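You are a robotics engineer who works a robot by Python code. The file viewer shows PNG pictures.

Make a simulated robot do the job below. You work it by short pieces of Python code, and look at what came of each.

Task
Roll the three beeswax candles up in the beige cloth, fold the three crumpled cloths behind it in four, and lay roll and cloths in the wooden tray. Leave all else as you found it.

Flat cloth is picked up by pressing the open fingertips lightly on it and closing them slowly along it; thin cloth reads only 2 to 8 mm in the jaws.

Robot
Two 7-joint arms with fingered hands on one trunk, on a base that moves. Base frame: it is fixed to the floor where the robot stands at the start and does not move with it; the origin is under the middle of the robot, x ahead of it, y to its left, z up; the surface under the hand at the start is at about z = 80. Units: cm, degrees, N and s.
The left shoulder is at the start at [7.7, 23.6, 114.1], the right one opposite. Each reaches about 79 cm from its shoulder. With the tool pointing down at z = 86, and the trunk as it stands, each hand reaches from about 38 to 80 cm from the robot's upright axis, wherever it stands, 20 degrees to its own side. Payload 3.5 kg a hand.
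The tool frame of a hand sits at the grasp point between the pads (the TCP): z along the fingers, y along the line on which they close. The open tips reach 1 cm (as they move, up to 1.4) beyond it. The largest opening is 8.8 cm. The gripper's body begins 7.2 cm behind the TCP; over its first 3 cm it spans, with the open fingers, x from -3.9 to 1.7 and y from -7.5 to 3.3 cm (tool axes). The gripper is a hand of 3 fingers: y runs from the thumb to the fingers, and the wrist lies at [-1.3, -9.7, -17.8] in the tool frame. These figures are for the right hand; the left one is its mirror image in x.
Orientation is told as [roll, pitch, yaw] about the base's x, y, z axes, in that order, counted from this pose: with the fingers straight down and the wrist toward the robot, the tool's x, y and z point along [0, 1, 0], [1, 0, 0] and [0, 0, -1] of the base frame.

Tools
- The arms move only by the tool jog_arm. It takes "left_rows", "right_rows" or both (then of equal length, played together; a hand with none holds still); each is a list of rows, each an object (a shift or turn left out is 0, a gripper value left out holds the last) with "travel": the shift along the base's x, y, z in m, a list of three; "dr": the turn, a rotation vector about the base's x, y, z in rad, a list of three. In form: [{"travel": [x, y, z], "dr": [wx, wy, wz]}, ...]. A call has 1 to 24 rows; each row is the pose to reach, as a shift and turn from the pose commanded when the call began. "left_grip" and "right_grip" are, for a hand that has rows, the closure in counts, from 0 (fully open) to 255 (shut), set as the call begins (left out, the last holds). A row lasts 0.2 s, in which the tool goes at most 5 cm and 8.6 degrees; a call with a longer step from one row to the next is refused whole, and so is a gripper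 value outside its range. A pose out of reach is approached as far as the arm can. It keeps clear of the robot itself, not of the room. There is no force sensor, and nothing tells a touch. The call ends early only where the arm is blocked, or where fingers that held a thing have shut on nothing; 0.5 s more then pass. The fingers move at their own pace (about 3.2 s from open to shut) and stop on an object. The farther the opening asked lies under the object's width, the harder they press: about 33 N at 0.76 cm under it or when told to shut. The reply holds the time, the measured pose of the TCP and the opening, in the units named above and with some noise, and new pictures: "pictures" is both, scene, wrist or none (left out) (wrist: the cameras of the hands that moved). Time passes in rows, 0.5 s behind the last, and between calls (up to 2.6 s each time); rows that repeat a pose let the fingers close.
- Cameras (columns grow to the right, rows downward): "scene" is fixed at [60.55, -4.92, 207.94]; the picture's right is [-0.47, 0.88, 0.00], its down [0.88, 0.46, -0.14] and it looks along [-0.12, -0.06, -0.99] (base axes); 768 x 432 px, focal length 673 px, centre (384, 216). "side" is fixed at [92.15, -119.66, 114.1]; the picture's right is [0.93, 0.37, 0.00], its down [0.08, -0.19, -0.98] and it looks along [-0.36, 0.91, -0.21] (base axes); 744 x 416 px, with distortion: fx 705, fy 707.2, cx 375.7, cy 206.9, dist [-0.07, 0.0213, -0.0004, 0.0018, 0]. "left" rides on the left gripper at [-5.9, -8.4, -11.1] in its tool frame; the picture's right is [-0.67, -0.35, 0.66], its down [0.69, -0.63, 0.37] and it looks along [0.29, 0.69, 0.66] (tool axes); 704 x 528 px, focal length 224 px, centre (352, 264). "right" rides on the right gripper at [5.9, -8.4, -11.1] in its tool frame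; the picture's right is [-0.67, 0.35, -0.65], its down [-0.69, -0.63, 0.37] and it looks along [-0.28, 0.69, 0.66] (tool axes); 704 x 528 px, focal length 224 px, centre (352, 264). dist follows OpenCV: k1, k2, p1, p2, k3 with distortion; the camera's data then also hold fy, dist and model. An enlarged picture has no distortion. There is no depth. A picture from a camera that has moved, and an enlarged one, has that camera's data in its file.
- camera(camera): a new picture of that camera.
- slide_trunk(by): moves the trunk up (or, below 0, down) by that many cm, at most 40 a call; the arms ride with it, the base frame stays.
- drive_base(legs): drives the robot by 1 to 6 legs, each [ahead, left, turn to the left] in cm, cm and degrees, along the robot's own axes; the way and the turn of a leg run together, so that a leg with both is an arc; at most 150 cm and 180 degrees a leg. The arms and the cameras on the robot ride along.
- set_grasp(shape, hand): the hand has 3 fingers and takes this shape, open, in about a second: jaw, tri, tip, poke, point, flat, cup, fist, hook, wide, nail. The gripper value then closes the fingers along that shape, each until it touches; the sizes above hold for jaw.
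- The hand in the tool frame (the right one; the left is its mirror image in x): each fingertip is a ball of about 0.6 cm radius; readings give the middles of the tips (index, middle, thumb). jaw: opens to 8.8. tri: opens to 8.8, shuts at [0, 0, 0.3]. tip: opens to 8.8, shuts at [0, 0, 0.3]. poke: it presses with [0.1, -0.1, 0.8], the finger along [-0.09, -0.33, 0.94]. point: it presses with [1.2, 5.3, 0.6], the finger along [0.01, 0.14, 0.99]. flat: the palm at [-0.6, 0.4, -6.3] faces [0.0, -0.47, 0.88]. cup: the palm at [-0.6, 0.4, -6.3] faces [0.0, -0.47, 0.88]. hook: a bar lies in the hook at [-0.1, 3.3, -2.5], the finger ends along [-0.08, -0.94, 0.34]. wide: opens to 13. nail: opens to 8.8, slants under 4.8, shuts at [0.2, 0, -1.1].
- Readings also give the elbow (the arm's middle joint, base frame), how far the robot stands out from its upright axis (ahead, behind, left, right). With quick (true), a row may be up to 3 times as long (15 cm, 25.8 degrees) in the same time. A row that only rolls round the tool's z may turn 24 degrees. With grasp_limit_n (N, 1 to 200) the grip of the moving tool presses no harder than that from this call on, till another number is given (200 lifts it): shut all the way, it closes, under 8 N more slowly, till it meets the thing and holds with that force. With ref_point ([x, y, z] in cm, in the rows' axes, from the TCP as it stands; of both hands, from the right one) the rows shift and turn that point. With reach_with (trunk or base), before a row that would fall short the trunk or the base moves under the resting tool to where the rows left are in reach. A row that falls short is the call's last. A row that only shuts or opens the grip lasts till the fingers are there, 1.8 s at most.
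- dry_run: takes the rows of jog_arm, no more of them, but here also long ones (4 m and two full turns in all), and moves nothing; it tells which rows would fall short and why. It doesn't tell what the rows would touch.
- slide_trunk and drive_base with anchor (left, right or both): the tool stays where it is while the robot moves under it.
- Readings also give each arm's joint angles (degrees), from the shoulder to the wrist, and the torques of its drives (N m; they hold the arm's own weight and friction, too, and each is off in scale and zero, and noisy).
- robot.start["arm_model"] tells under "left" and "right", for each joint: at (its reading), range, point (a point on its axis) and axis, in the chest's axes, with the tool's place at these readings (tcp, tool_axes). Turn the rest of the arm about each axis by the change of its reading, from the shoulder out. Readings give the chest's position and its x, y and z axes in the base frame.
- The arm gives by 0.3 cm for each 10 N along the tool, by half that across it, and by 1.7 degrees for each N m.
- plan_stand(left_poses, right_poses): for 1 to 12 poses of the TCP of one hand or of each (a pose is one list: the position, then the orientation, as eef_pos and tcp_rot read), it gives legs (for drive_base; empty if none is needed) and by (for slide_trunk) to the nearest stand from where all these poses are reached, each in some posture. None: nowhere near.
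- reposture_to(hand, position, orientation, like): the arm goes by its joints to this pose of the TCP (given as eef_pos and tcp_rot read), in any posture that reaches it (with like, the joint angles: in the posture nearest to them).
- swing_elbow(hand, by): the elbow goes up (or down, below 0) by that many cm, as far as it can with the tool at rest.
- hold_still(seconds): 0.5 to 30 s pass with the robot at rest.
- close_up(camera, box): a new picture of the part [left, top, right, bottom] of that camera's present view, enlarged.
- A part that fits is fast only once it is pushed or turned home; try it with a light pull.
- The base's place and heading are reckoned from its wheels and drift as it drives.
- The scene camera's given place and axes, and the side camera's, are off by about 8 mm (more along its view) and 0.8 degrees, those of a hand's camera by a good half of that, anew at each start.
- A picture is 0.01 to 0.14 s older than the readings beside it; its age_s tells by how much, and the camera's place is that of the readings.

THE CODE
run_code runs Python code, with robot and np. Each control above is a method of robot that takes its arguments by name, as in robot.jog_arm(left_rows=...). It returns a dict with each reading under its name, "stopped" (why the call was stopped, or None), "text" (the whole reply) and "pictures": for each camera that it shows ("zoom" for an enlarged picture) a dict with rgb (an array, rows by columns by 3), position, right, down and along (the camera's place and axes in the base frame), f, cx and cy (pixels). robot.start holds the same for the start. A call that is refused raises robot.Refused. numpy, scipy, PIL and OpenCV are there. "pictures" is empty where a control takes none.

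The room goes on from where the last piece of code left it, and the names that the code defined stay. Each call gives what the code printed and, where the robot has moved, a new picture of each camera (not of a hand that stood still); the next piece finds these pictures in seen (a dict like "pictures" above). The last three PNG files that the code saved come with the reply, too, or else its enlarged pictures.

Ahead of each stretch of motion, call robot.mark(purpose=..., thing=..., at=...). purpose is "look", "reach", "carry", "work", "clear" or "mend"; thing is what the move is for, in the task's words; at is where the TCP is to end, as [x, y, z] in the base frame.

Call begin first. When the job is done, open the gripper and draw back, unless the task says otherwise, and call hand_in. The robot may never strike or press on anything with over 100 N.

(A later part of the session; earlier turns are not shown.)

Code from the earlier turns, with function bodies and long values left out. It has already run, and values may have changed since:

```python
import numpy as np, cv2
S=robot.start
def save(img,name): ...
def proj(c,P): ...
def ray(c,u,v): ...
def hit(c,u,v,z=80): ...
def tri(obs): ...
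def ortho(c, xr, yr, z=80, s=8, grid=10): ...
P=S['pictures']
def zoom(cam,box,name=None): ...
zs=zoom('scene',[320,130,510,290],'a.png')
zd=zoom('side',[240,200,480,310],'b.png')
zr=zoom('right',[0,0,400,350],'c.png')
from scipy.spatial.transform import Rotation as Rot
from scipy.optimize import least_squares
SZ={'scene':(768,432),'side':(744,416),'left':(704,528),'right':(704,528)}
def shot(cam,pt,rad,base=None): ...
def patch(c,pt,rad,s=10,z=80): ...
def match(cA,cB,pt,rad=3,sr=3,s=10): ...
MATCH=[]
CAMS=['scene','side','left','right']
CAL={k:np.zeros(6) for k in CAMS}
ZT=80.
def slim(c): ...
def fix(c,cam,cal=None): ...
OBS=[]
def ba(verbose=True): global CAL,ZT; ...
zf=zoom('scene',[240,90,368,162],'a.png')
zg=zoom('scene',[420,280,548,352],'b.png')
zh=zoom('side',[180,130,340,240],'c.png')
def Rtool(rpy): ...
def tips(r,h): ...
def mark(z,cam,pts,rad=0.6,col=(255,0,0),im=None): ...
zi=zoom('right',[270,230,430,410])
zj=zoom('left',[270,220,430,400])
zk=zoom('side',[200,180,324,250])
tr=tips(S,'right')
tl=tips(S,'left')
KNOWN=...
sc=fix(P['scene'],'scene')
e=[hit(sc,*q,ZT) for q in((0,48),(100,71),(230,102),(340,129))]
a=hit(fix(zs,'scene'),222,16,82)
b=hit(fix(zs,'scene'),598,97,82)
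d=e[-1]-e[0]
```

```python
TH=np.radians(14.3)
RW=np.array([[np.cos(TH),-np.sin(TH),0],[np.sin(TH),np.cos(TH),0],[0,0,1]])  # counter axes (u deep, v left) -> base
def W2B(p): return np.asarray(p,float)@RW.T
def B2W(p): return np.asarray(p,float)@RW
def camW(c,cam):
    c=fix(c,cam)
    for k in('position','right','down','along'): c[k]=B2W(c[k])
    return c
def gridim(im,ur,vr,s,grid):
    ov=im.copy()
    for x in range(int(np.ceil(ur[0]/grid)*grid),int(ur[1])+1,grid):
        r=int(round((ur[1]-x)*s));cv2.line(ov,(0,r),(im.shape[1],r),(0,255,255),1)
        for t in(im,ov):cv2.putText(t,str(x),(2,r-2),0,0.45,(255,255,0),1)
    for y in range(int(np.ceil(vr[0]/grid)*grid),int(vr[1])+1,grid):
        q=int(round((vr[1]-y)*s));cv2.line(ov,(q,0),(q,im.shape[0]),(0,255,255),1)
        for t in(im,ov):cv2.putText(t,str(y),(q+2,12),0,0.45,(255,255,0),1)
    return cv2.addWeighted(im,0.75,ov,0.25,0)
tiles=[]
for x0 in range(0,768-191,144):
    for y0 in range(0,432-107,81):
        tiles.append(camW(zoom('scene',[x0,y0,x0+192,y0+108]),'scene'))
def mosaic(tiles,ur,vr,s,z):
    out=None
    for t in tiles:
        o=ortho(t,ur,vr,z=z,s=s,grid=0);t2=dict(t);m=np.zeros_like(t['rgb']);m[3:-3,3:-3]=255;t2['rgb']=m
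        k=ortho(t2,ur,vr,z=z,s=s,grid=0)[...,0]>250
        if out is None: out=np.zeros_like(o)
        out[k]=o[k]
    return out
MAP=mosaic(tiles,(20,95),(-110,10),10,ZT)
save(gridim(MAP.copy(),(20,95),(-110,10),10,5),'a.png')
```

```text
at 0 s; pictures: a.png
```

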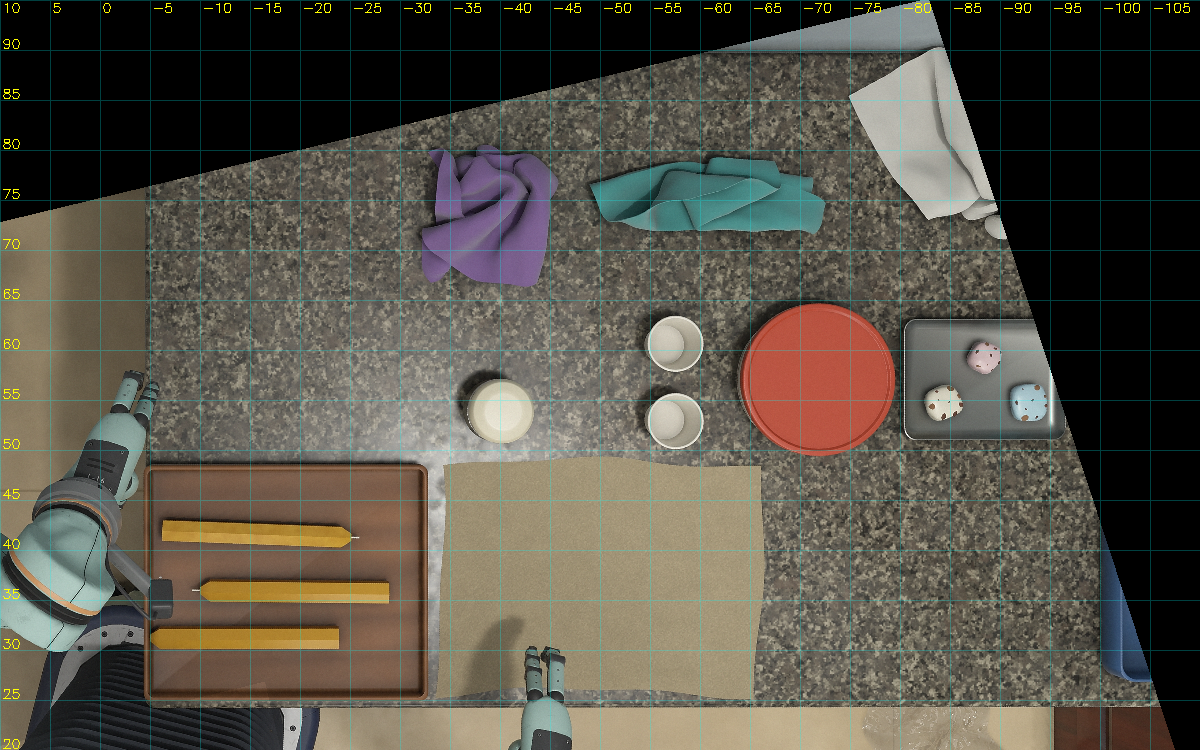

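```python
AM=S['arm_model']
def rv(a,t):
    K=np.array([[0,-a[2],a[1]],[a[2],0,-a[0]],[-a[1],a[0],0]]);return np.eye(3)+np.sin(t)*K+(1-np.cos(t))*K@K
def fk(h,q):
    m=AM[h];R=np.eye(3);t=np.zeros(3);pts=[];axs=[]
    for i in range(7):
        a=np.array(m['axis'][i]);a/=np.linalg.norm(a);p=np.array(m['point'][i])
        pts.append(R@p+t);axs.append(R@a)
        Ri=rv(a,np.radians(q[i]-m['at'][i]));t=R@(p-Ri@p)+t;R=R@Ri
    return R@np.array(m['tcp'])+t,R@np.array(m['tool_axes']).T,np.array(pts),np.array(axs)
def ik(h,p,R,q0,it=60):
    q=np.array(q0,float);lim=np.array(AM[h]['range']);mid=lim.mean(1);rg=lim[:,1]-lim[:,0]
    for k in range(it):
        pp,RR,pts,axs=fk(h,q)
        e=np.concatenate([p-pp,20*Rot.from_matrix(R@RR.T).as_rotvec()])
        if np.linalg.norm(e)<0.03: break
        J=np.concatenate([np.cross(axs,pp-pts).T,20*axs.T])
        dq=J.T@np.linalg.solve(J@J.T+4*np.eye(6),e)
        dq*=min(1,0.3/np.abs(dq).max())
        q=np.clip(q+np.degrees(dq),lim[:,0]+2,lim[:,1]-2)
    return q,np.linalg.norm(e),pts
R0=np.array([[0,1,0],[1,0,0],[0,0,-1.]]).T
def RWt(yaw=0,pitch=0,roll=0):
    # tool in counter axes. pitch: about the tool's side axis (+ = tips toward thumb side/wrist up), roll about closing line; then yaw
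    return Rot.from_euler('xyz',[roll,pitch,yaw],degrees=True).as_matrix()@R0
def pose6(pW,R):
    return [*map(float,W2B(pW)),*map(float,Rot.from_matrix(RW@R@R0.T).as_euler('xyz',degrees=True))]
Lp=[((31.2,-14.5,81.9),0),((41.6,-15.6,81.9),0),((37,-45,81.6),-90),((37,-45,90),-90),((30,-36,81),-90),((30,-64,81),-90),((30,-48,98),-90)]
Rp=[((44,-36,81),90),((44,-64,81),90),((44,-48,98),90)]
r=robot.plan_stand(left_poses=[pose6(p,RWt(y)) for p,y in Lp],right_poses=[pose6(p,RWt(y)) for p,y in Rp]);print(r['text'])
CH=np.array(S['chest axes']).T;CP=np.array(S['chest position'])-np.array([-0.08,0.09,0])
def test(stand,h,lst,q0):
    out=[]
    Rb=Rot.from_euler('z',stand[2],degrees=True).as_matrix()
    for p,R in lst:
        pc=CH.T@(Rb.T@(np.array(p)-[stand[0],stand[1],0])-CP);Rc=CH.T@Rb.T@R
        q,e,pts=ik(h,pc,Rc,q0);q0=q
        print(h,p,round(e,2),q.round(0),'elbow',(CH@pts[3]+CP).round(0))
for st in[(-7,-46,0),(-10,-48,0)]:
    print(st)
    test(st,'left',[(p,RWt(y)) for p,y in Lp],AM['left']['at'])
    test(st,'right',[(p,RWt(y)) for p,y in Rp],AM['right']['at'])
for nm,h,p in(('purple','right',(80,-34,82)),('teal','right',(77,-72,82)),('white','right',(85,-76,81))):
    print(nm,robot.plan_stand(right_poses=[pose6(p,RWt(0))])['text'])
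```

```text
legs: [[7.5, -45.0, 0.0], [0.0, 0.0, 30.0]]
by: -10.0
(-7, -46, 0)
left (31.2, -14.5, 81.9) 0.01 [ -1.  64. -11. 135.  54. -80.  71.] elbow [ 6. 51. 99.]
left (41.6, -15.6, 81.9) 0.0 [ 22.  57. -21. 116.  58. -83.  66.] elbow [15. 48. 97.]
left (37, -45, 81.6) 0.01 [ 54.  35. -51.  99.  96. -77.  -8.] elbow [30. 35. 97.]
left (37, -45, 90) 0.03 [ 63.  39. -49. 105. 105. -83.   2.] elbow [ 32.  36. 102.]
left (30, -36, 81) 0.01 [ 40.  52. -46. 119.  97. -75. -10.] elbow [23. 44. 97.]
left (30, -64, 81) 0.03 [ 61.   6. -60.  86.  77. -76.  10.] elbow [31. 19. 95.]
left (30, -48, 98) 0.01 [ 69.  37. -45. 120. 109. -93.  26.] elbow [ 34.  34. 104.]
right (44, -36, 81) 38.72 [-64. 145.  56.  95.  -6.  10.  96.] elbow [ 25. -43. 125.]
right (44, -64, 81) 19.17 [-64. 145.  44.  82.  -3.  43.  56.] elbow [ 25. -43. 125.]
right (44, -48, 98) 18.97 [-64. 145.  76.  87. -48.  50. 112.] elbow [ 25. -42. 126.]
(-10, -48, 0)
left (31.2, -14.5, 81.9) 0.01 [  3.  62.  -9. 128.  57. -79.  64.] elbow [ 7. 50. 99.]
left (41.6, -15.6, 81.9) 0.0 [ 25.  56. -19. 108.  60. -80.  59.] elbow [17. 47. 97.]
left (37, -45, 81.6) 0.01 [ 54.  34. -47.  93. 100. -80. -15.] elbow [30. 35. 97.]
left (37, -45, 90) 0.03 [ 62.  39. -45.  99. 109. -86.  -5.] elbow [ 32.  36. 102.]
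left (30, -36, 81) 0.01 [ 39.  51. -41. 113. 102. -78. -16.] elbow [23. 44. 97.]
left (30, -64, 81) 0.02 [ 61.   8. -57.  84.  80. -76.   4.] elbow [31. 21. 96.]
left (30, -48, 98) 0.01 [ 68.  39. -42. 115. 112. -94.  19.] elbow [ 34.  35. 104.]
right (44, -36, 81) 42.38 [-64. 145.  57.  90.  -7.  12.  97.] elbow [ 25. -43. 125.]
right (44, -64, 81) 23.18 [-64. 145.  46.  77.  -2.  45.  57.] elbow [ 25. -43. 125.]
right (44, -48, 98) 23.62 [-64. 145.  76.  81. -47.  51. 110.] elbow [ 25. -42. 126.]
purple legs: [[22.5, 22.5, 0.0], [0.0, 0.0, 15.0]]
by: -10.0
teal legs: [[15.0, -52.5, 0.0], [0.0, 0.0, 90.0]]
by: 0.0
white legs: [[15.0, -60.0, 0.0], [0.0, 0.0, 90.0]]
by: -10.0
at 0 s; pictures: scene, side
```

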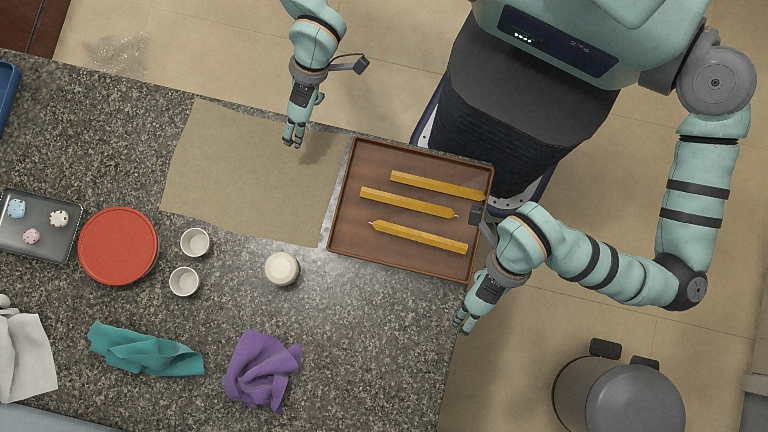

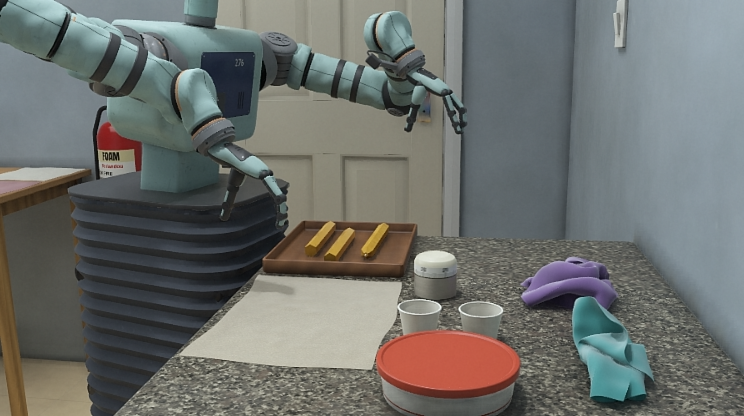

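```python
def leg_to(r,standW):
    x,y,h=r['robot x, y, heading'];tgt=W2B([standW[0],standW[1],0])[:2];dh=standW[2]+np.degrees(TH)-h
    d=tgt-np.array([x,y]);a=np.radians(h+dh/2);t=np.radians(dh)
    k=1 if abs(t)<1e-6 else (t/2)/np.sin(t/2)
    return [float(k*(np.cos(a)*d[0]+np.sin(a)*d[1])),float(k*(-np.sin(a)*d[0]+np.cos(a)*d[1])),float(dh)]
lg=leg_to(S,(-8,-46,0));print(lg)
robot.mark(purpose='reach',thing='beeswax candles',at=[float(t) for t in W2B([41.6,-15.6,82])])
L=robot.drive_base(legs=[lg]);print(L['text'])
```

```text
[-2.1496883357001892, -46.85881268064089, 14.3]
time_s: 3.2
left_eef_pos: [51.94, -27.42, 100.92]
left_tcp_rot: [0.1, 0.1, 13.3]
left_gripper_width: 8.78
left_shape: jaw
left_fingertips: [[-0.5, 4.87, 0.25], [0.91, 5.02, 0.37], [0.02, -4.97, 0.06]]
left_joint angles: [72.3, 36.1, -40.1, 112.7, 94.1, -137.6, 118.2]
left_joint torques: [12.9, 3.35, 5.95, 1.82, -0.46, -0.11, -0.05]
left_elbow: [29.9, -5.7, 105.8]
right_eef_pos: [46.15, -69.57, 91.01]
right_tcp_rot: [0.2, 0.2, 13.5]
right_gripper_width: 8.78
right_shape: jaw
right_fingertips: [[0.45, 4.89, 0.2], [-0.92, 4.98, 0.3], [-0.02, -4.97, 0.09]]
right_joint angles: [-55.7, 109.2, 43.8, 141.5, 57.6, -54.9, 93.2]
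right_joint torques: [4.02, 2.84, 4.68, 0.21, -0.2, -0.05, 0.08]
right_elbow: [24.3, -95.2, 122.4]
trunk travel left (down, up): [-21.4, 24.1]
robot x, y, heading: [3.08, -46.22, 13.3]
stands out: [58.0, 24.0, 40.0, 60.0]
chest position: [5.38, -45.96, 113.63]
chest axes: [[0.9613, 0.2272, -0.156], [-0.2298, 0.9732, 0.0019], [0.1523, 0.034, 0.9878]]
at 3 s; pictures: scene, right, left, side
```

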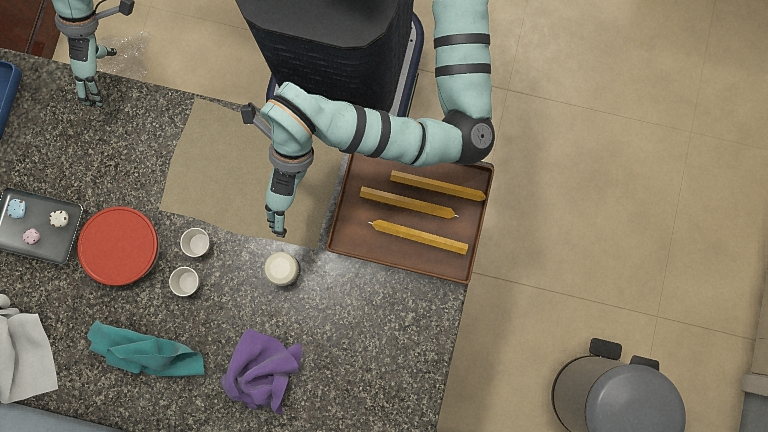

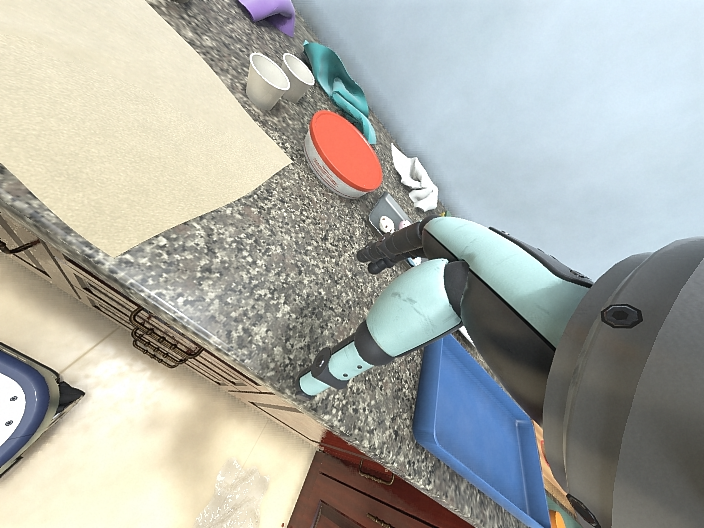

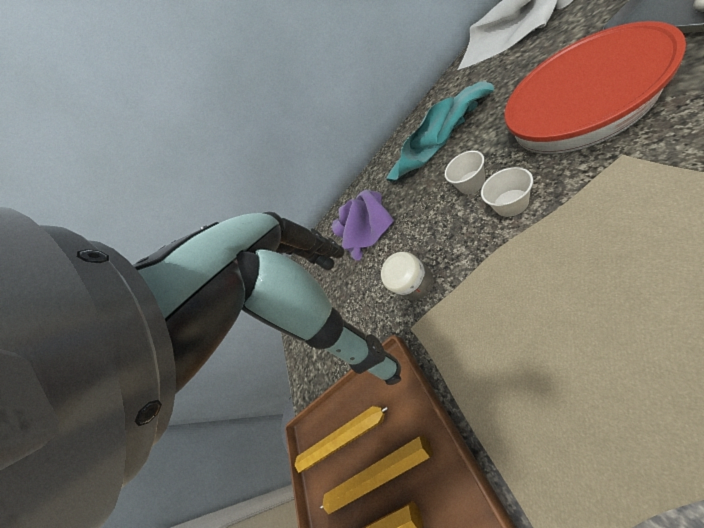

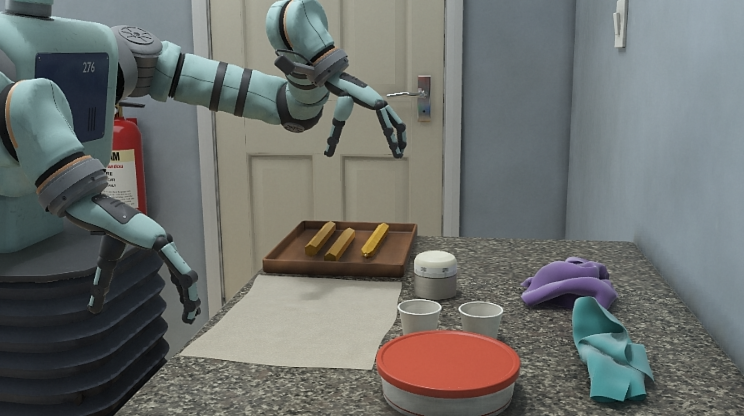

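```python
print(seen['scene']['position'],seen['side']['position'],seen['scene']['right'])
DR=np.eye(3);DT=np.zeros(3)   # true counter coords = DR@told counter coords + DT
def T2W(pB): return B2W(pB)@DR.T+DT
def W2T(pW): return W2B((np.asarray(pW,float)-DT)@DR)
def camW(c,cam):
    c=fix(c,cam)
    for k in('position','right','down','along'): c[k]=B2W(c[k])
    if cam in('left','right'):
        c['position']=DR@c['position']+DT
        for k in('right','down','along'): c[k]=DR@c[k]
    return c
def cam(name): return camW(robot.camera(camera=name)['pictures'][name],name)
def zw(name,box): return camW(zoom(name,box),name)
def look(name,pt,rad,base=None,h=0):
    c=base if base is not None else cam(name)
    pts=np.array(pt)+np.array([[a,b,e] for a in(-rad,rad) for b in(-rad,rad) for e in(-h,h)])
    uv=proj(c,pts);W,H=SZ[name]
    uv=uv[~np.isnan(uv).any(1)]
    if len(uv)<2: return None
    lo=np.maximum(uv.min(0),0);hi=np.minimum(uv.max(0),[W,H])
    if (hi-lo).min()<6: return None
    m=(lo+hi)/2;hh=np.maximum((hi-lo)/2,[W/12,H/12]);m=np.clip(m,hh,np.array([W,H])-hh)
    return zw(name,[*(m-hh),*(m+hh)])
MG=cv2.cvtColor(MAP,cv2.COLOR_RGB2GRAY).astype(np.float32);MG=cv2.GaussianBlur(MG,(0,0),1.5)-cv2.GaussianBlur(MG,(0,0),10)
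def reloc(pts,cams=('left','right'),sr=3,apply=True):
    global DR,DT
    A=[];B=[]
    for nm in cams:
        c0=cam(nm)
        for p in pts:
            q=proj(c0,[*p,ZT])
            if np.isnan(q).any() or not(15<q[0]<690 and 15<q[1]<513): continue
            z=look(nm,[*p,ZT],4,c0)
            if z is None: continue
            a=patch(z,p,2.5,10,ZT);i0=int(round((95-p[0]-2.5-sr)*10));j0=int(round((10-p[1]-2.5-sr)*10));n=int((5+2*sr)*10)
            m=cv2.matchTemplate(MG[i0:i0+n,j0:j0+n],a,cv2.TM_CCOEFF_NORMED);_,mx,_,(j,i)=cv2.minMaxLoc(m)
            if mx<0.6 or not(0<i<m.shape[0]-1 and 0<j<m.shape[1]-1): continue
            di=(m[i-1,j]-m[i+1,j])/(2*(m[i-1,j]-2*m[i,j]+m[i+1,j]));dj=(m[i,j-1]-m[i,j+1])/(2*(m[i,j-1]-2*m[i,j]+m[i,j+1]))
            d=-np.array([(i+di)/10-sr,(j+dj)/10-sr]);A.append(np.array(p,float));B.append(p+d);print(nm,p,round(mx,2),d.round(2))
    if len(A)<3: print('too few');return
    A=np.array(A);B=np.array(B);a=A-A.mean(0);b=B-B.mean(0)
    t=np.arctan2((a[:,0]*b[:,1]-a[:,1]*b[:,0]).sum(),(a*b).sum());R=Rot.from_euler('z',t).as_matrix()
    T=np.r_[B.mean(0)-R[:2,:2]@A.mean(0),0];res=A@R[:2,:2].T+T[:2]-B
    print('turn',np.degrees(t),'res',np.abs(res).max(0),np.sqrt((res**2).mean()))
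    if apply: DR=R@DR;DT=R@DT+T
GP=[(54,-10),(54,-20),(54,-30),(62,-12),(62,-22),(70,-12),(70,-24),(53,-48),(61,-48),(67,-53),(62,-33),(30,-71),(37,-71),(44,-71),(30,-80),(38,-80),(45,-81),(30,-90),(38,-90),(45,-90),(84,-58),(84,-68),(68,-62),(68,-78)]
reloc(GP)
```

```text
[ 60.55  -4.92 207.94] [  92.15 -119.66  114.1 ] [-0.4663  0.8846  0.    ]
left (54, -10) 0.95 [-0.31  0.78]
left (70, -24) 0.78 [-0.12  0.96]
left (53, -48) 0.95 [0.17 0.73]
left (61, -48) 0.96 [0.18 0.84]
left (67, -53) 0.94 [0.24 0.9 ]
left (62, -33) 0.95 [-0.01  0.86]
left (84, -58) 0.79 [0.27 1.13]
left (84, -68) 0.8 [0.38 1.12]
right (53, -48) 0.95 [0.19 0.75]
right (61, -48) 0.71 [0.2  0.92]
right (30, -71) 0.96 [0.46 0.42]
right (37, -71) 0.96 [0.46 0.51]
right (44, -71) 0.96 [0.48 0.6 ]
right (30, -80) 0.9 [0.57 0.4 ]
right (38, -80) 0.98 [0.58 0.51]
right (45, -81) 0.74 [0.59 0.65]
turn 0.7337719700982691 res [0.04335916 0.08474993] 0.024059233469711748
at 3 s; pictures: 155_zoom.png, 156_zoom.png, 157_zoom.png
```

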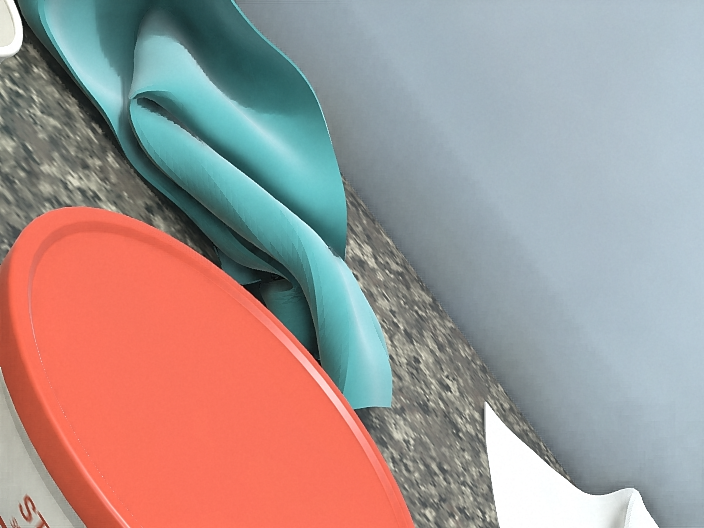

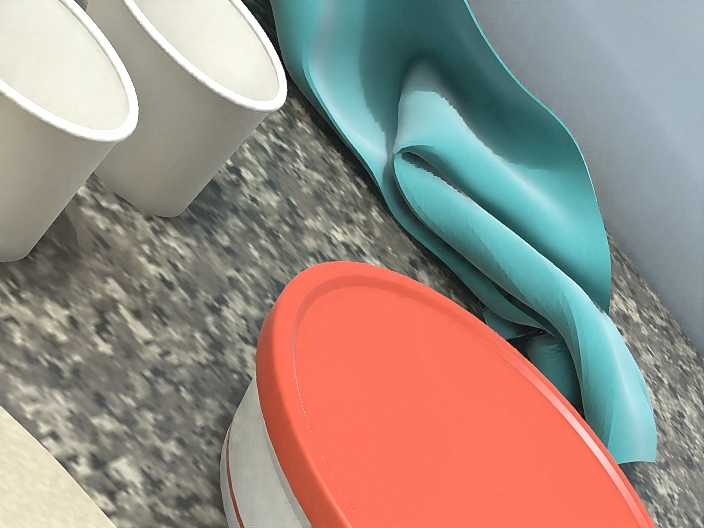

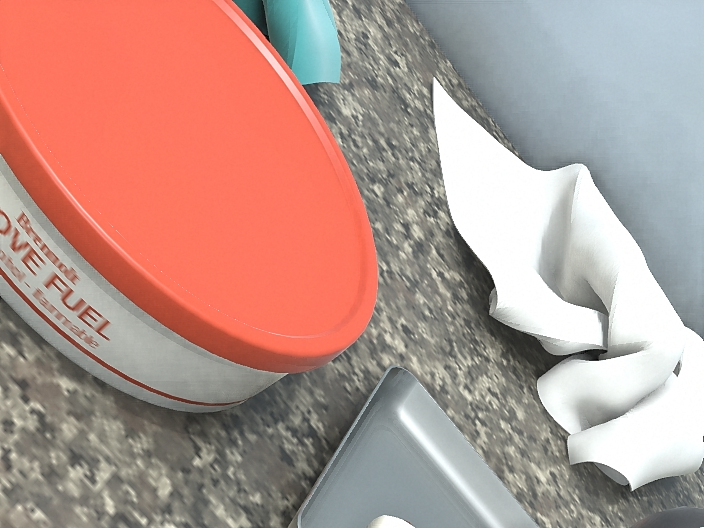

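```python
zsw=camW(zs,'scene')
CAND={1:((319,122),(574,183)),2:((237,166),(492,231)),3:((525,323),(269,252))}
CN={}
for k,(a,b) in CAND.items():
    a=hit(zsw,*a,81.76);b=hit(zsw,*b,81.76);d=(b-a)/np.linalg.norm(b-a);CN[k]=(a,b,d)
    print(k,a.round(2),b.round(2),np.linalg.norm(b-a).round(2),np.degrees(np.arctan(-d[0]/d[1])).round(1))
CMD={}
def meas(h,r=None):
    r=r or L;return T2W(r[h+'_eef_pos']),DR@RW.T@Rtool(r[h+'_tcp_rot'])
def sync(hs=('left','right')):
    for h in hs: CMD[h]=meas(h)
def tipsW(h,r=None):
    r=r or L;p,R=meas(h,r);return p+np.array(r[h+'_fingertips'])@R.T
def gcount(w): return int(np.clip(round(255*(1-w/8.8)),0,255))
def mk(purpose,thing,p): robot.mark(purpose=purpose,thing=thing,at=[round(float(t),1) for t in W2T(p)])
def plan(W,v,smooth=0.4,wmax=38):
    # W: {hand:[(p,R),..]} same count; v: speed per segment (cm/s) or ('t',seconds)
    n=len(next(iter(W.values())));v=list(v) if isinstance(v,(list,np.ndarray)) else [v]*n
    X={h:[np.r_[CMD[h][0],0,0,0]] for h in W}
    for h in W:
        for p,R in W[h]:
            prev=X[h][-1]
            x=np.r_[prev[:3] if p is None else p, prev[3:] if R is None else Rot.from_matrix(R@CMD[h][1].T).as_rotvec()];X[h].append(x)
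        X[h]=np.array(X[h])
    T=[0]
    for i in range(n):
        d=max(np.linalg.norm(X[h][i+1,:3]-X[h][i,:3]) for h in W);a=max(np.degrees(np.linalg.norm(X[h][i+1,3:]-X[h][i,3:])) for h in W)
        T.append(T[-1]+max(v[i][1] if isinstance(v[i],tuple) else d/v[i],d/23.5,a/wmax,0.02))
    tot=T[-1]+smooth;N=int(np.ceil(tot/0.2-1e-6));k=(N*0.2-smooth)/T[-1];T=np.array(T)*k
    off=np.linspace(-smooth,0,21);out={}
    for h in W:
        out[h]=[]
        for j in range(1,N+1):
            x=np.array([np.interp(j*0.2+off,T,X[h][:,c]).mean() for c in range(6)])
            out[h].append((x[:3],Rot.from_rotvec(x[3:]).as_matrix()@CMD[h][1]))
    return out
def torows(h,poses):
    p0,Rr=CMD[h];M=RW@DR.T
    return [dict(travel=[float(t) for t in M@(p-p0)/100],dr=[float(t) for t in M@Rot.from_matrix(R@Rr.T).as_rotvec()]) for p,R in poses]
def eul(R): return Rot.from_matrix(R@R0.T).as_euler('xyz',degrees=True)
def status(hs=('left','right')):
    for h in hs:
        p,R=meas(h);print(h,'at',p.round(2),'rpy',eul(R).round(1),'err',(p-CMD[h][0]).round(2),round(float(np.degrees(Rot.from_matrix(R@CMD[h][1].T).magnitude())),1),'w',L[h+'_gripper_width'],'q',np.round(L[h+'_joint angles']).astype(int).tolist())
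def go(left=None,right=None,v=18,lw=None,rw=None,smooth=0.4,dry=False,quiet=False,wmax=38,**kw):
    global L
    W={h:w for h,w in(('left',left),('right',right)) if w is not None}
    PL=plan(W,v,smooth,wmax);N=len(next(iter(PL.values())))
    if dry:
        idx=np.unique(np.linspace(0,N-1,min(N,24)).round().astype(int))
        r=robot.dry_run(**{h+'_rows':torows(h,[PL[h][i] for i in idx]) for h in PL});print(N,'rows;',r['text']);return r
    nch=int(np.ceil(N/24));cuts=np.linspace(0,N,nch+1).round().astype(int)
    for a,b in zip(cuts[:-1],cuts[1:]):
        args={h+'_rows':torows(h,PL[h][a:b]) for h in PL}
        if lw is not None: args['left_grip']=gcount(lw)
        if rw is not None: args['right_grip']=gcount(rw)
        L=robot.jog_arm(**args,**kw)
        for h in PL: CMD[h]=PL[h][b-1]
        bad=L['stopped'] or 'short' in L['text']
        if bad:
            print('STOPPED',L['text']);status(W);sync(W);raise RuntimeError('stopped')
    if not quiet: print('t',L['time_s'],N,'rows');status(W)
def grip(lw=None,rw=None,n=1,**kw):
    global L
    args={}
    for h,w in(('left',lw),('right',rw)):
        if w is not None: args[h+'_rows']=[dict(travel=[0,0,0])]*n;args[h+'_grip']=gcount(w)
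    L=robot.jog_arm(**args,**kw)
    if L['stopped']: print('STOPPED',L['stopped'])
    print('t',L['time_s']);status([h for h in('left','right') if h+'_rows' in args])
sync();status()
def cgrasp(k):
    a,b,d=CN[k];return a+d*9.1,np.degrees(np.arctan(-d[0]/d[1]))
g,y=cgrasp(3)
go(left=[(g+[0,-3,9],RWt(y)),(g+[0,0,4],None),(g+[0,0,.5],None),(g+[0,0,8],None),([37,-45,88],RWt(-90)),([37,-45,82],None)],dry=True)
```

```text
1 [ 31.58 -23.79  81.76] [31.61 -5.1  81.76] 18.69 -0.1
2 [ 36.06 -28.72  81.76] [ 36.35 -10.02  81.76] 18.71 -0.9
3 [42.19 -6.31 81.76] [ 41.53 -25.04  81.76] 18.74 -2.0
left at [ 43.62 -38.79 100.92] rpy [ 0.1  0.1 -0.3] err [0. 0. 0.] 0.0 w 8.78 q [72, 36, -40, 113, 94, -138, 118]
right at [ 28.1  -78.4   91.01] rpy [ 0.2  0.2 -0.1] err [0. 0. 0.] 0.0 w 8.78 q [-56, 109, 44, 142, 58, -55, 93]
27 rows; every row is in reach
left fingertips at the last pose, as now bent (base frame): [[47.5, -39.7, 82.0], [48.8, -39.5, 81.9], [45.6, -30.0, 82.0]]
at 3 s; pictures: scene, side
```

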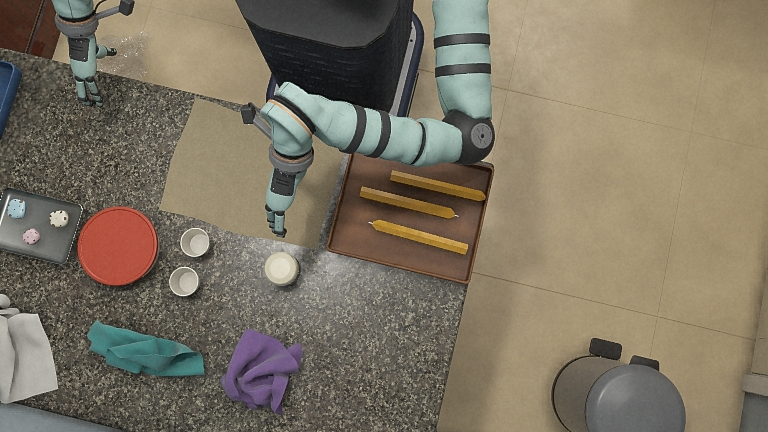

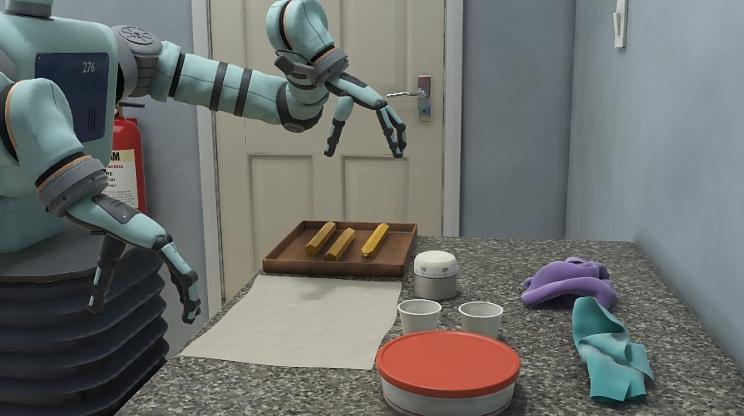

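```python
mk('reach','beeswax candle',g+[0,0,.6])
go(left=[(g+[0,-3,9],RWt(y)),(g+[0,0,3.5],None)],v=[18,10],lw=3.6)
print(L['left_fingertips'],tipsW('left').round(2))
def show(name,pt,rad,fn,pts=(),h=0,r=0.6):
    z=look(name,pt,rad,h=h);im=z['rgb'].copy()
    for p in pts:
        q=proj(z,p)
        if np.isnan(q).any(): continue
        d=(np.array(p)-z['position'])@z['along'];c=tuple(int(round(t)) for t in q)
        cv2.circle(im,c,max(1,int(r*z['f']/d)),(255,0,0),1)
    save(im,fn);return z
z=show('side',g+[0,0,3],6,'a.png',tipsW('left'),h=6);z=show('left',g+[0,0,1],5,'b.png',[*tipsW('left'),g])
```

```text
t 6.5 12 rows
left at [ 41.79 -15.23  85.41] rpy [-0.3  0.1 -2. ] err [-0.08  0.18  0.15] 0.3 w 3.45 q [23, 53, -12, 117, 66, -92, 62]
[[-0.55, 2.29, 0.38], [0.96, 2.37, 0.26], [0.05, -2.39, 0.34]] [[ 44.06 -15.86  85.03]
 [ 44.2  -14.35  85.14]
 [ 39.41 -15.1   85.07]]
at 7 s; pictures: scene, left, side, a.png, b.png
```

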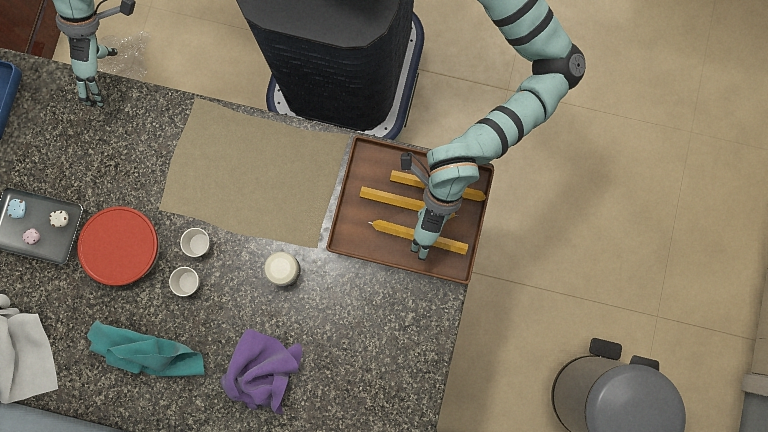

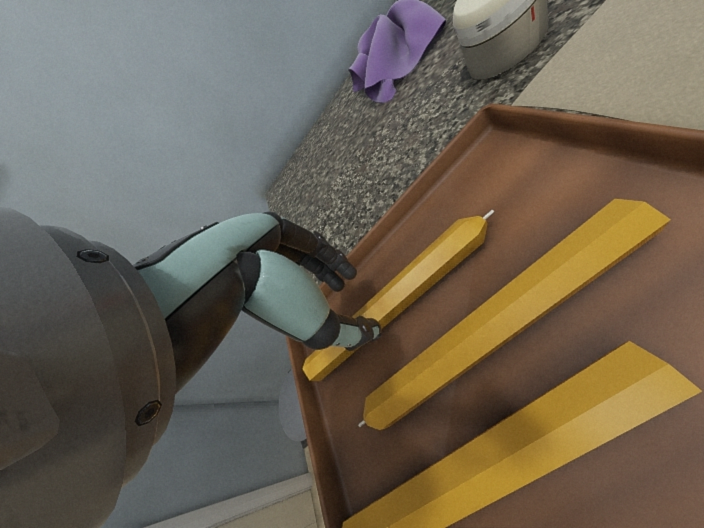

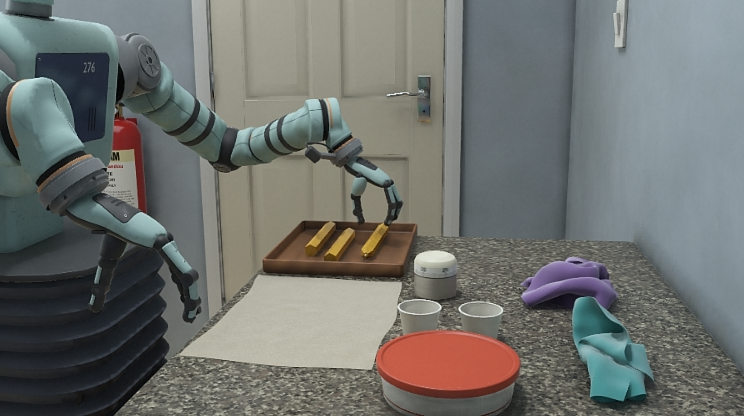

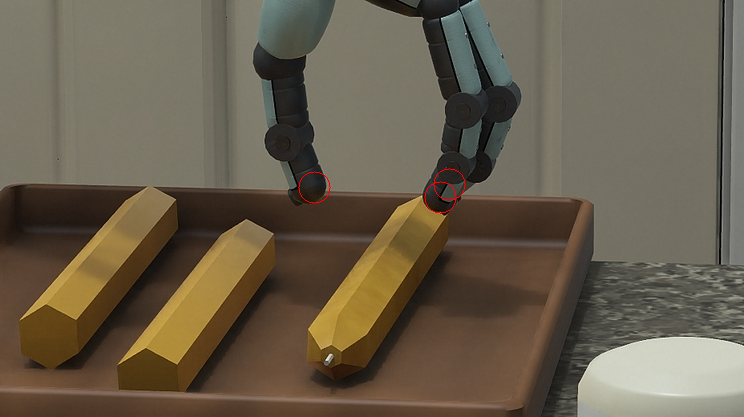

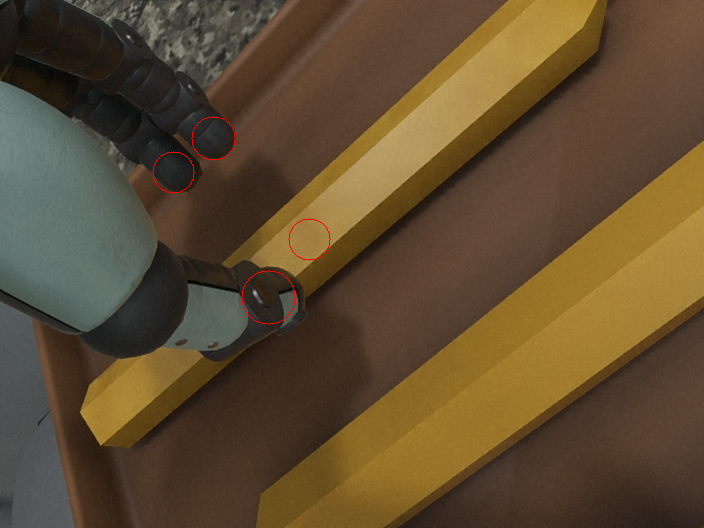

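```python
go(left=[(g+[0,0,.2],None)],v=7)
grip(lw=0,grasp_limit_n=8)
print(L['left_fingertips'])
assert 1.5<L['left_gripper_width']<2.6
A=np.array([37.45,-45.0,81.55])
mk('carry','beeswax candle',A)
go(left=[(g+[0,0,4],None),(g+[-1,-6,7],RWt(-18)),(A+[0,3,6],RWt(-85)),(A+[0,0,2],RWt(-90))],v=[12,18,18,10])
z=show('side',A+[0,0,2],10,'a.png',h=4);z=show('left',A,10,'b.png')
```

```text
t 7.9 5 rows
left at [ 41.75 -15.21  82.15] rpy [-0.3  0.2 -2. ] err [-0.12  0.2   0.19] 0.4 w 3.45 q [21, 51, -14, 114, 60, -87, 58]
t 9.1
left at [ 41.74 -15.22  82.15] rpy [-0.3  0.1 -2. ] err [-0.13  0.19  0.19] 0.3 w 1.9 q [21, 51, -14, 114, 60, -87, 58]
[[-0.48, 1.43, 0.29], [0.8, 1.49, 0.3], [0.08, -1.67, 0.19]]
t 13.8 18 rows
left at [ 37.36 -44.81  83.68] rpy [ -0.2   0.  -90. ] err [-0.09  0.19  0.13] 0.2 w 1.77 q [49, 26, -37, 98, 96, -94, -5]
at 14 s; pictures: scene, left, side, a.png, b.png
```

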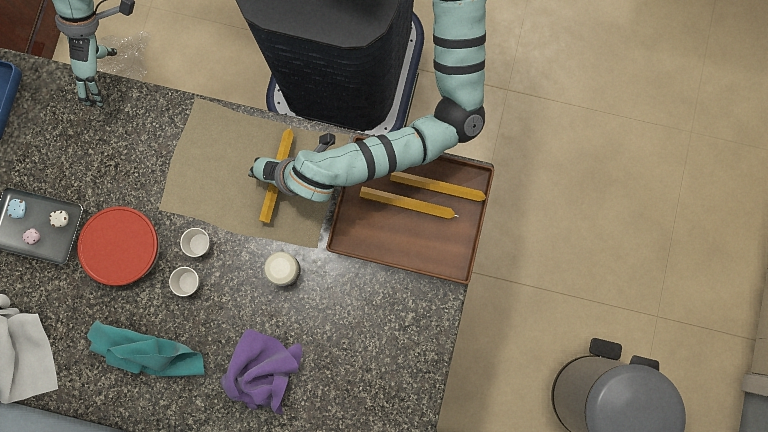

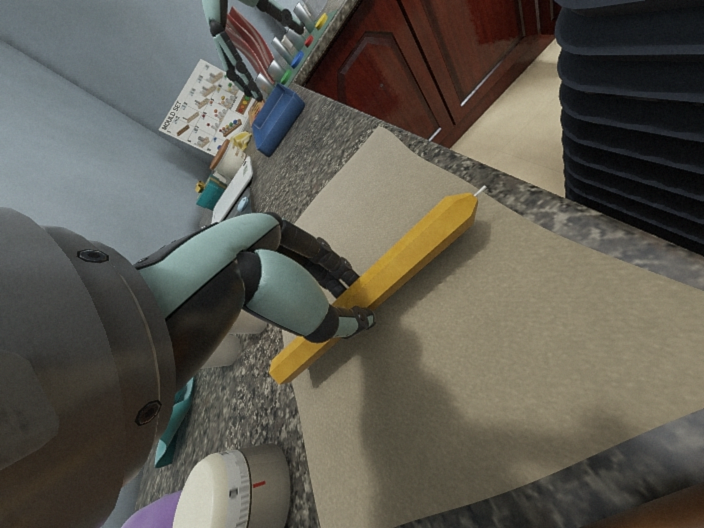

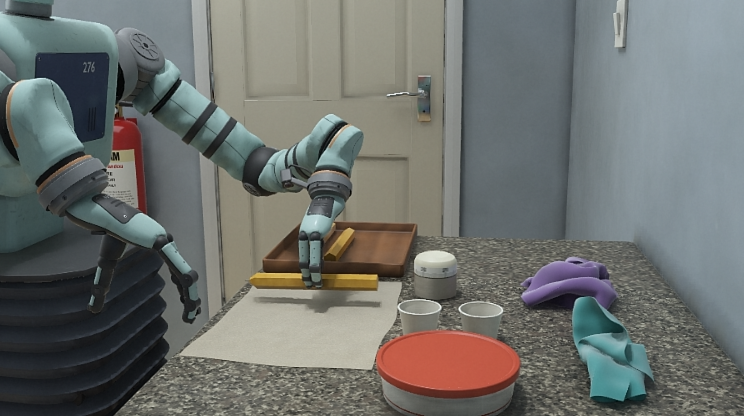

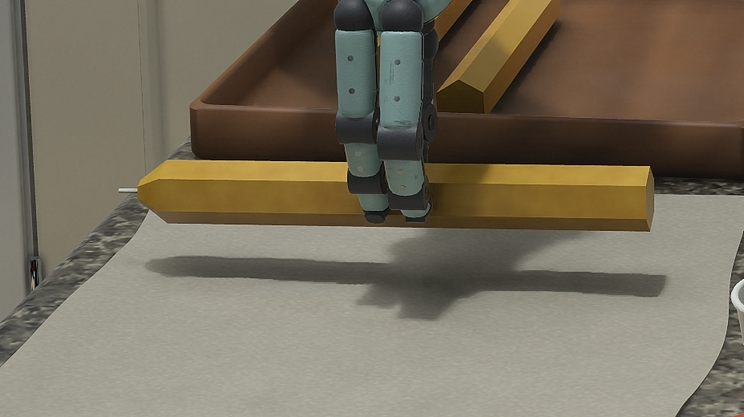

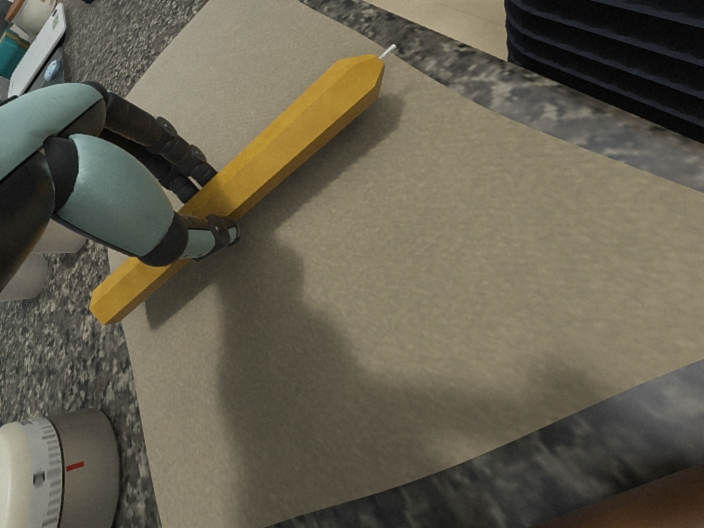

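```python
sync(['left'])
za=look('side',A+[0,0,2],10,h=4);zb=z
w=tri([(za,137,191),(zb,384,57)]);print(w)
zc=show('scene',A,12,'a.png')
e=tri([(za,651,197),(zb,103,305)]);print(e)
print(L['left_fingertips'])
```

```text
(array([ 27.53622321, -44.56306056,  82.81731506]), [0.07, 0.07])
(array([ 46.34823398, -44.70436545,  83.49285941]), [0.12, 0.12])
[[-0.5, 1.41, 0.37], [0.8, 1.49, 0.3], [0.03, -1.6, 0.2]]
at 14 s; pictures: a.png
```

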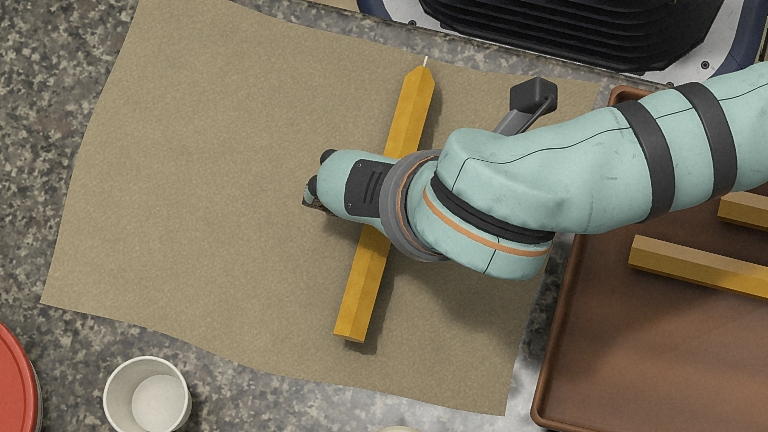

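```python
A=np.array([38.45,-45.2,81.75])
mk('carry','beeswax candle',A)
go(left=[(A+[0,0,.8],RWt(-89.6)),(A,None)],v=[5,3])
mk('clear','beeswax candle',A+[0,0,5])
grip(lw=3.4)
g,y=cgrasp(2);g=g+[0,-0.1,0]
mk('reach','beeswax candle',g+[0,0,.3])
go(left=[(A+[0,0,4.5],None),(A+[0,5,7],RWt(-75)),(g+[0,-3,7],RWt(y-5)),(g+[0,0,3.5],RWt(y)),(g+[0,0,.3],None)],v=[12,20,20,12,7])
z=show('side',A,10,'a.png',h=4);z=show('scene',A,12,'b.png');z=show('left',g,6,'c.png',[g])
```

```text
t 15.0 5 rows
left at [ 38.41 -45.23  81.8 ] rpy [  0.2   0.3 -89.6] err [-0.04 -0.03  0.05] 0.4 w 1.77 q [49, 24, -37, 94, 94, -92, -9]
t 16.4
left at [ 38.41 -45.23  81.83] rpy [  0.2   0.3 -89.5] err [-0.04 -0.03  0.08] 0.4 w 3.15 q [49, 24, -37, 94, 94, -92, -9]
t 20.9 20 rows
left at [ 36.16 -19.64  82.1 ] rpy [ 0.2 -0.1 -1.1] err [-0.04  0.08  0.04] 0.3 w 3.15 q [17, 52, -20, 128, 56, -94, 74]
at 21 s; pictures: scene, left, side, a.png, b.png, c.png
```

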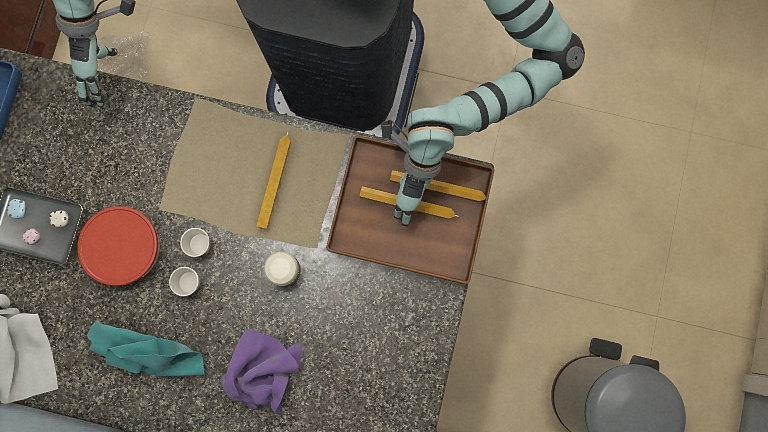

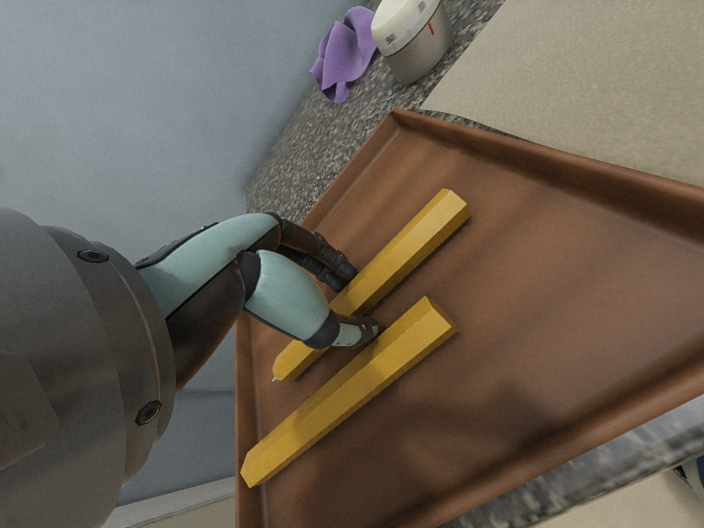

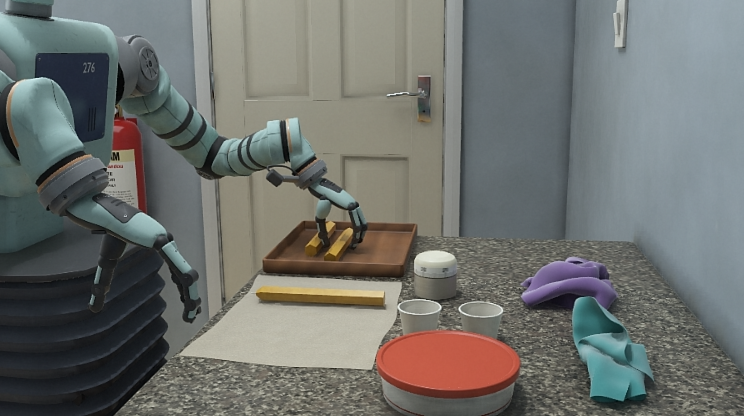

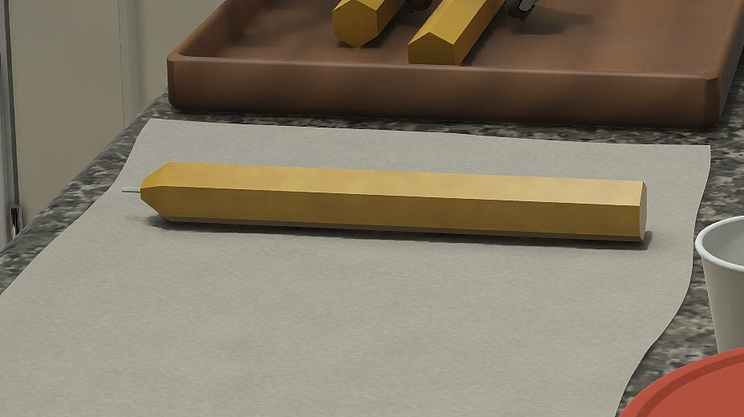

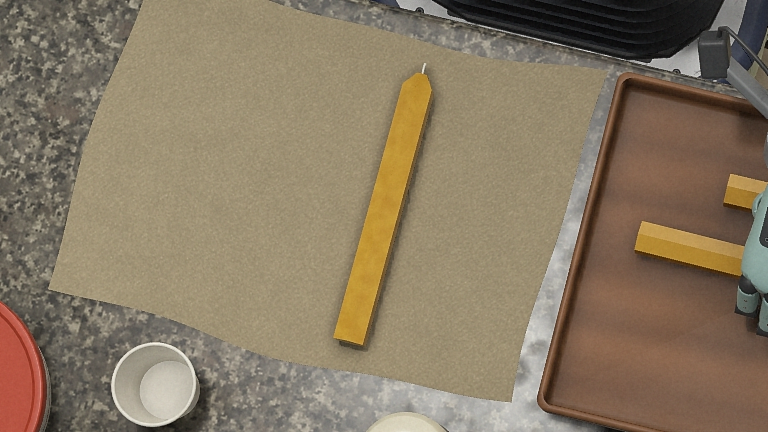

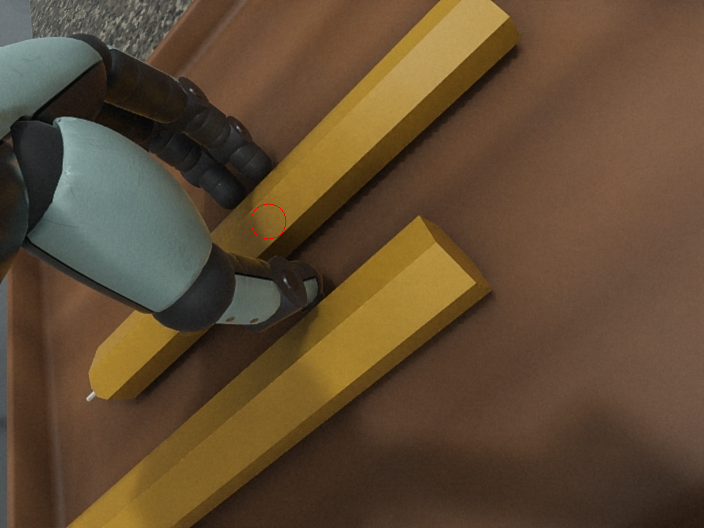

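```python
za=look('side',A,10,h=4);zb=look('scene',A,12)
a1=tri([(za,140,190),(zb,421,73)]);a2=tri([(za,645,211),(zb,349,341)]);print(a1,a2)
grip(lw=0,grasp_limit_n=8)
assert 1.5<L['left_gripper_width']<2.6
vA=(a1[0][1]+a2[0][1])/2
Bp=np.array([37.5,vA-2.8,82.1]);RB=RWt(-90,22)
print(RB.round(2))
mk('carry','beeswax candle',Bp)
go(left=[(g+[0,0,4],None),(g+[0,-6,7],RWt(-20,5)),(Bp+[0,2,6],RWt(-85,20)),(Bp+[0,0,2.2],RB)],v=[12,18,18,10])
za=show('side',Bp+[0,0,1],10,'a.png',h=4);zb=show('left',Bp,10,'b.png');zc=show('scene',Bp,12,'c.png')
print(L['left_fingertips'],tipsW('left').round(2))
```

```text
(array([ 28.63761921, -45.48573922,  81.29000949]), [0.01, 0.01]) (array([ 47.29866641, -45.46447326,  81.28122113]), [0.07, 0.07])
t 22.3
left at [ 36.16 -19.65  82.13] rpy [ 0.2 -0.1 -1.1] err [-0.04  0.07  0.07] 0.3 w 1.55 q [17, 52, -20, 128, 56, -94, 74]
[[ 1.    0.   -0.  ]
 [ 0.   -0.93  0.37]
 [ 0.   -0.37 -0.93]]
t 26.3 18 rows
left at [ 37.45 -48.26  84.31] rpy [  0.2  22.1 -89.9] err [-0.05  0.01  0.01] 0.2 w 1.5 q [64, 17, -48, 88, 96, -113, 16]
[[-0.53, 1.3, 0.42], [0.89, 1.46, 0.39], [0.04, -1.71, 0.27]] [[ 36.93 -49.31  83.43]
 [ 38.35 -49.47  83.4 ]
 [ 37.49 -46.58  84.7 ]]
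at 26 s; pictures: scene, left, side, a.png, b.png, c.png
```

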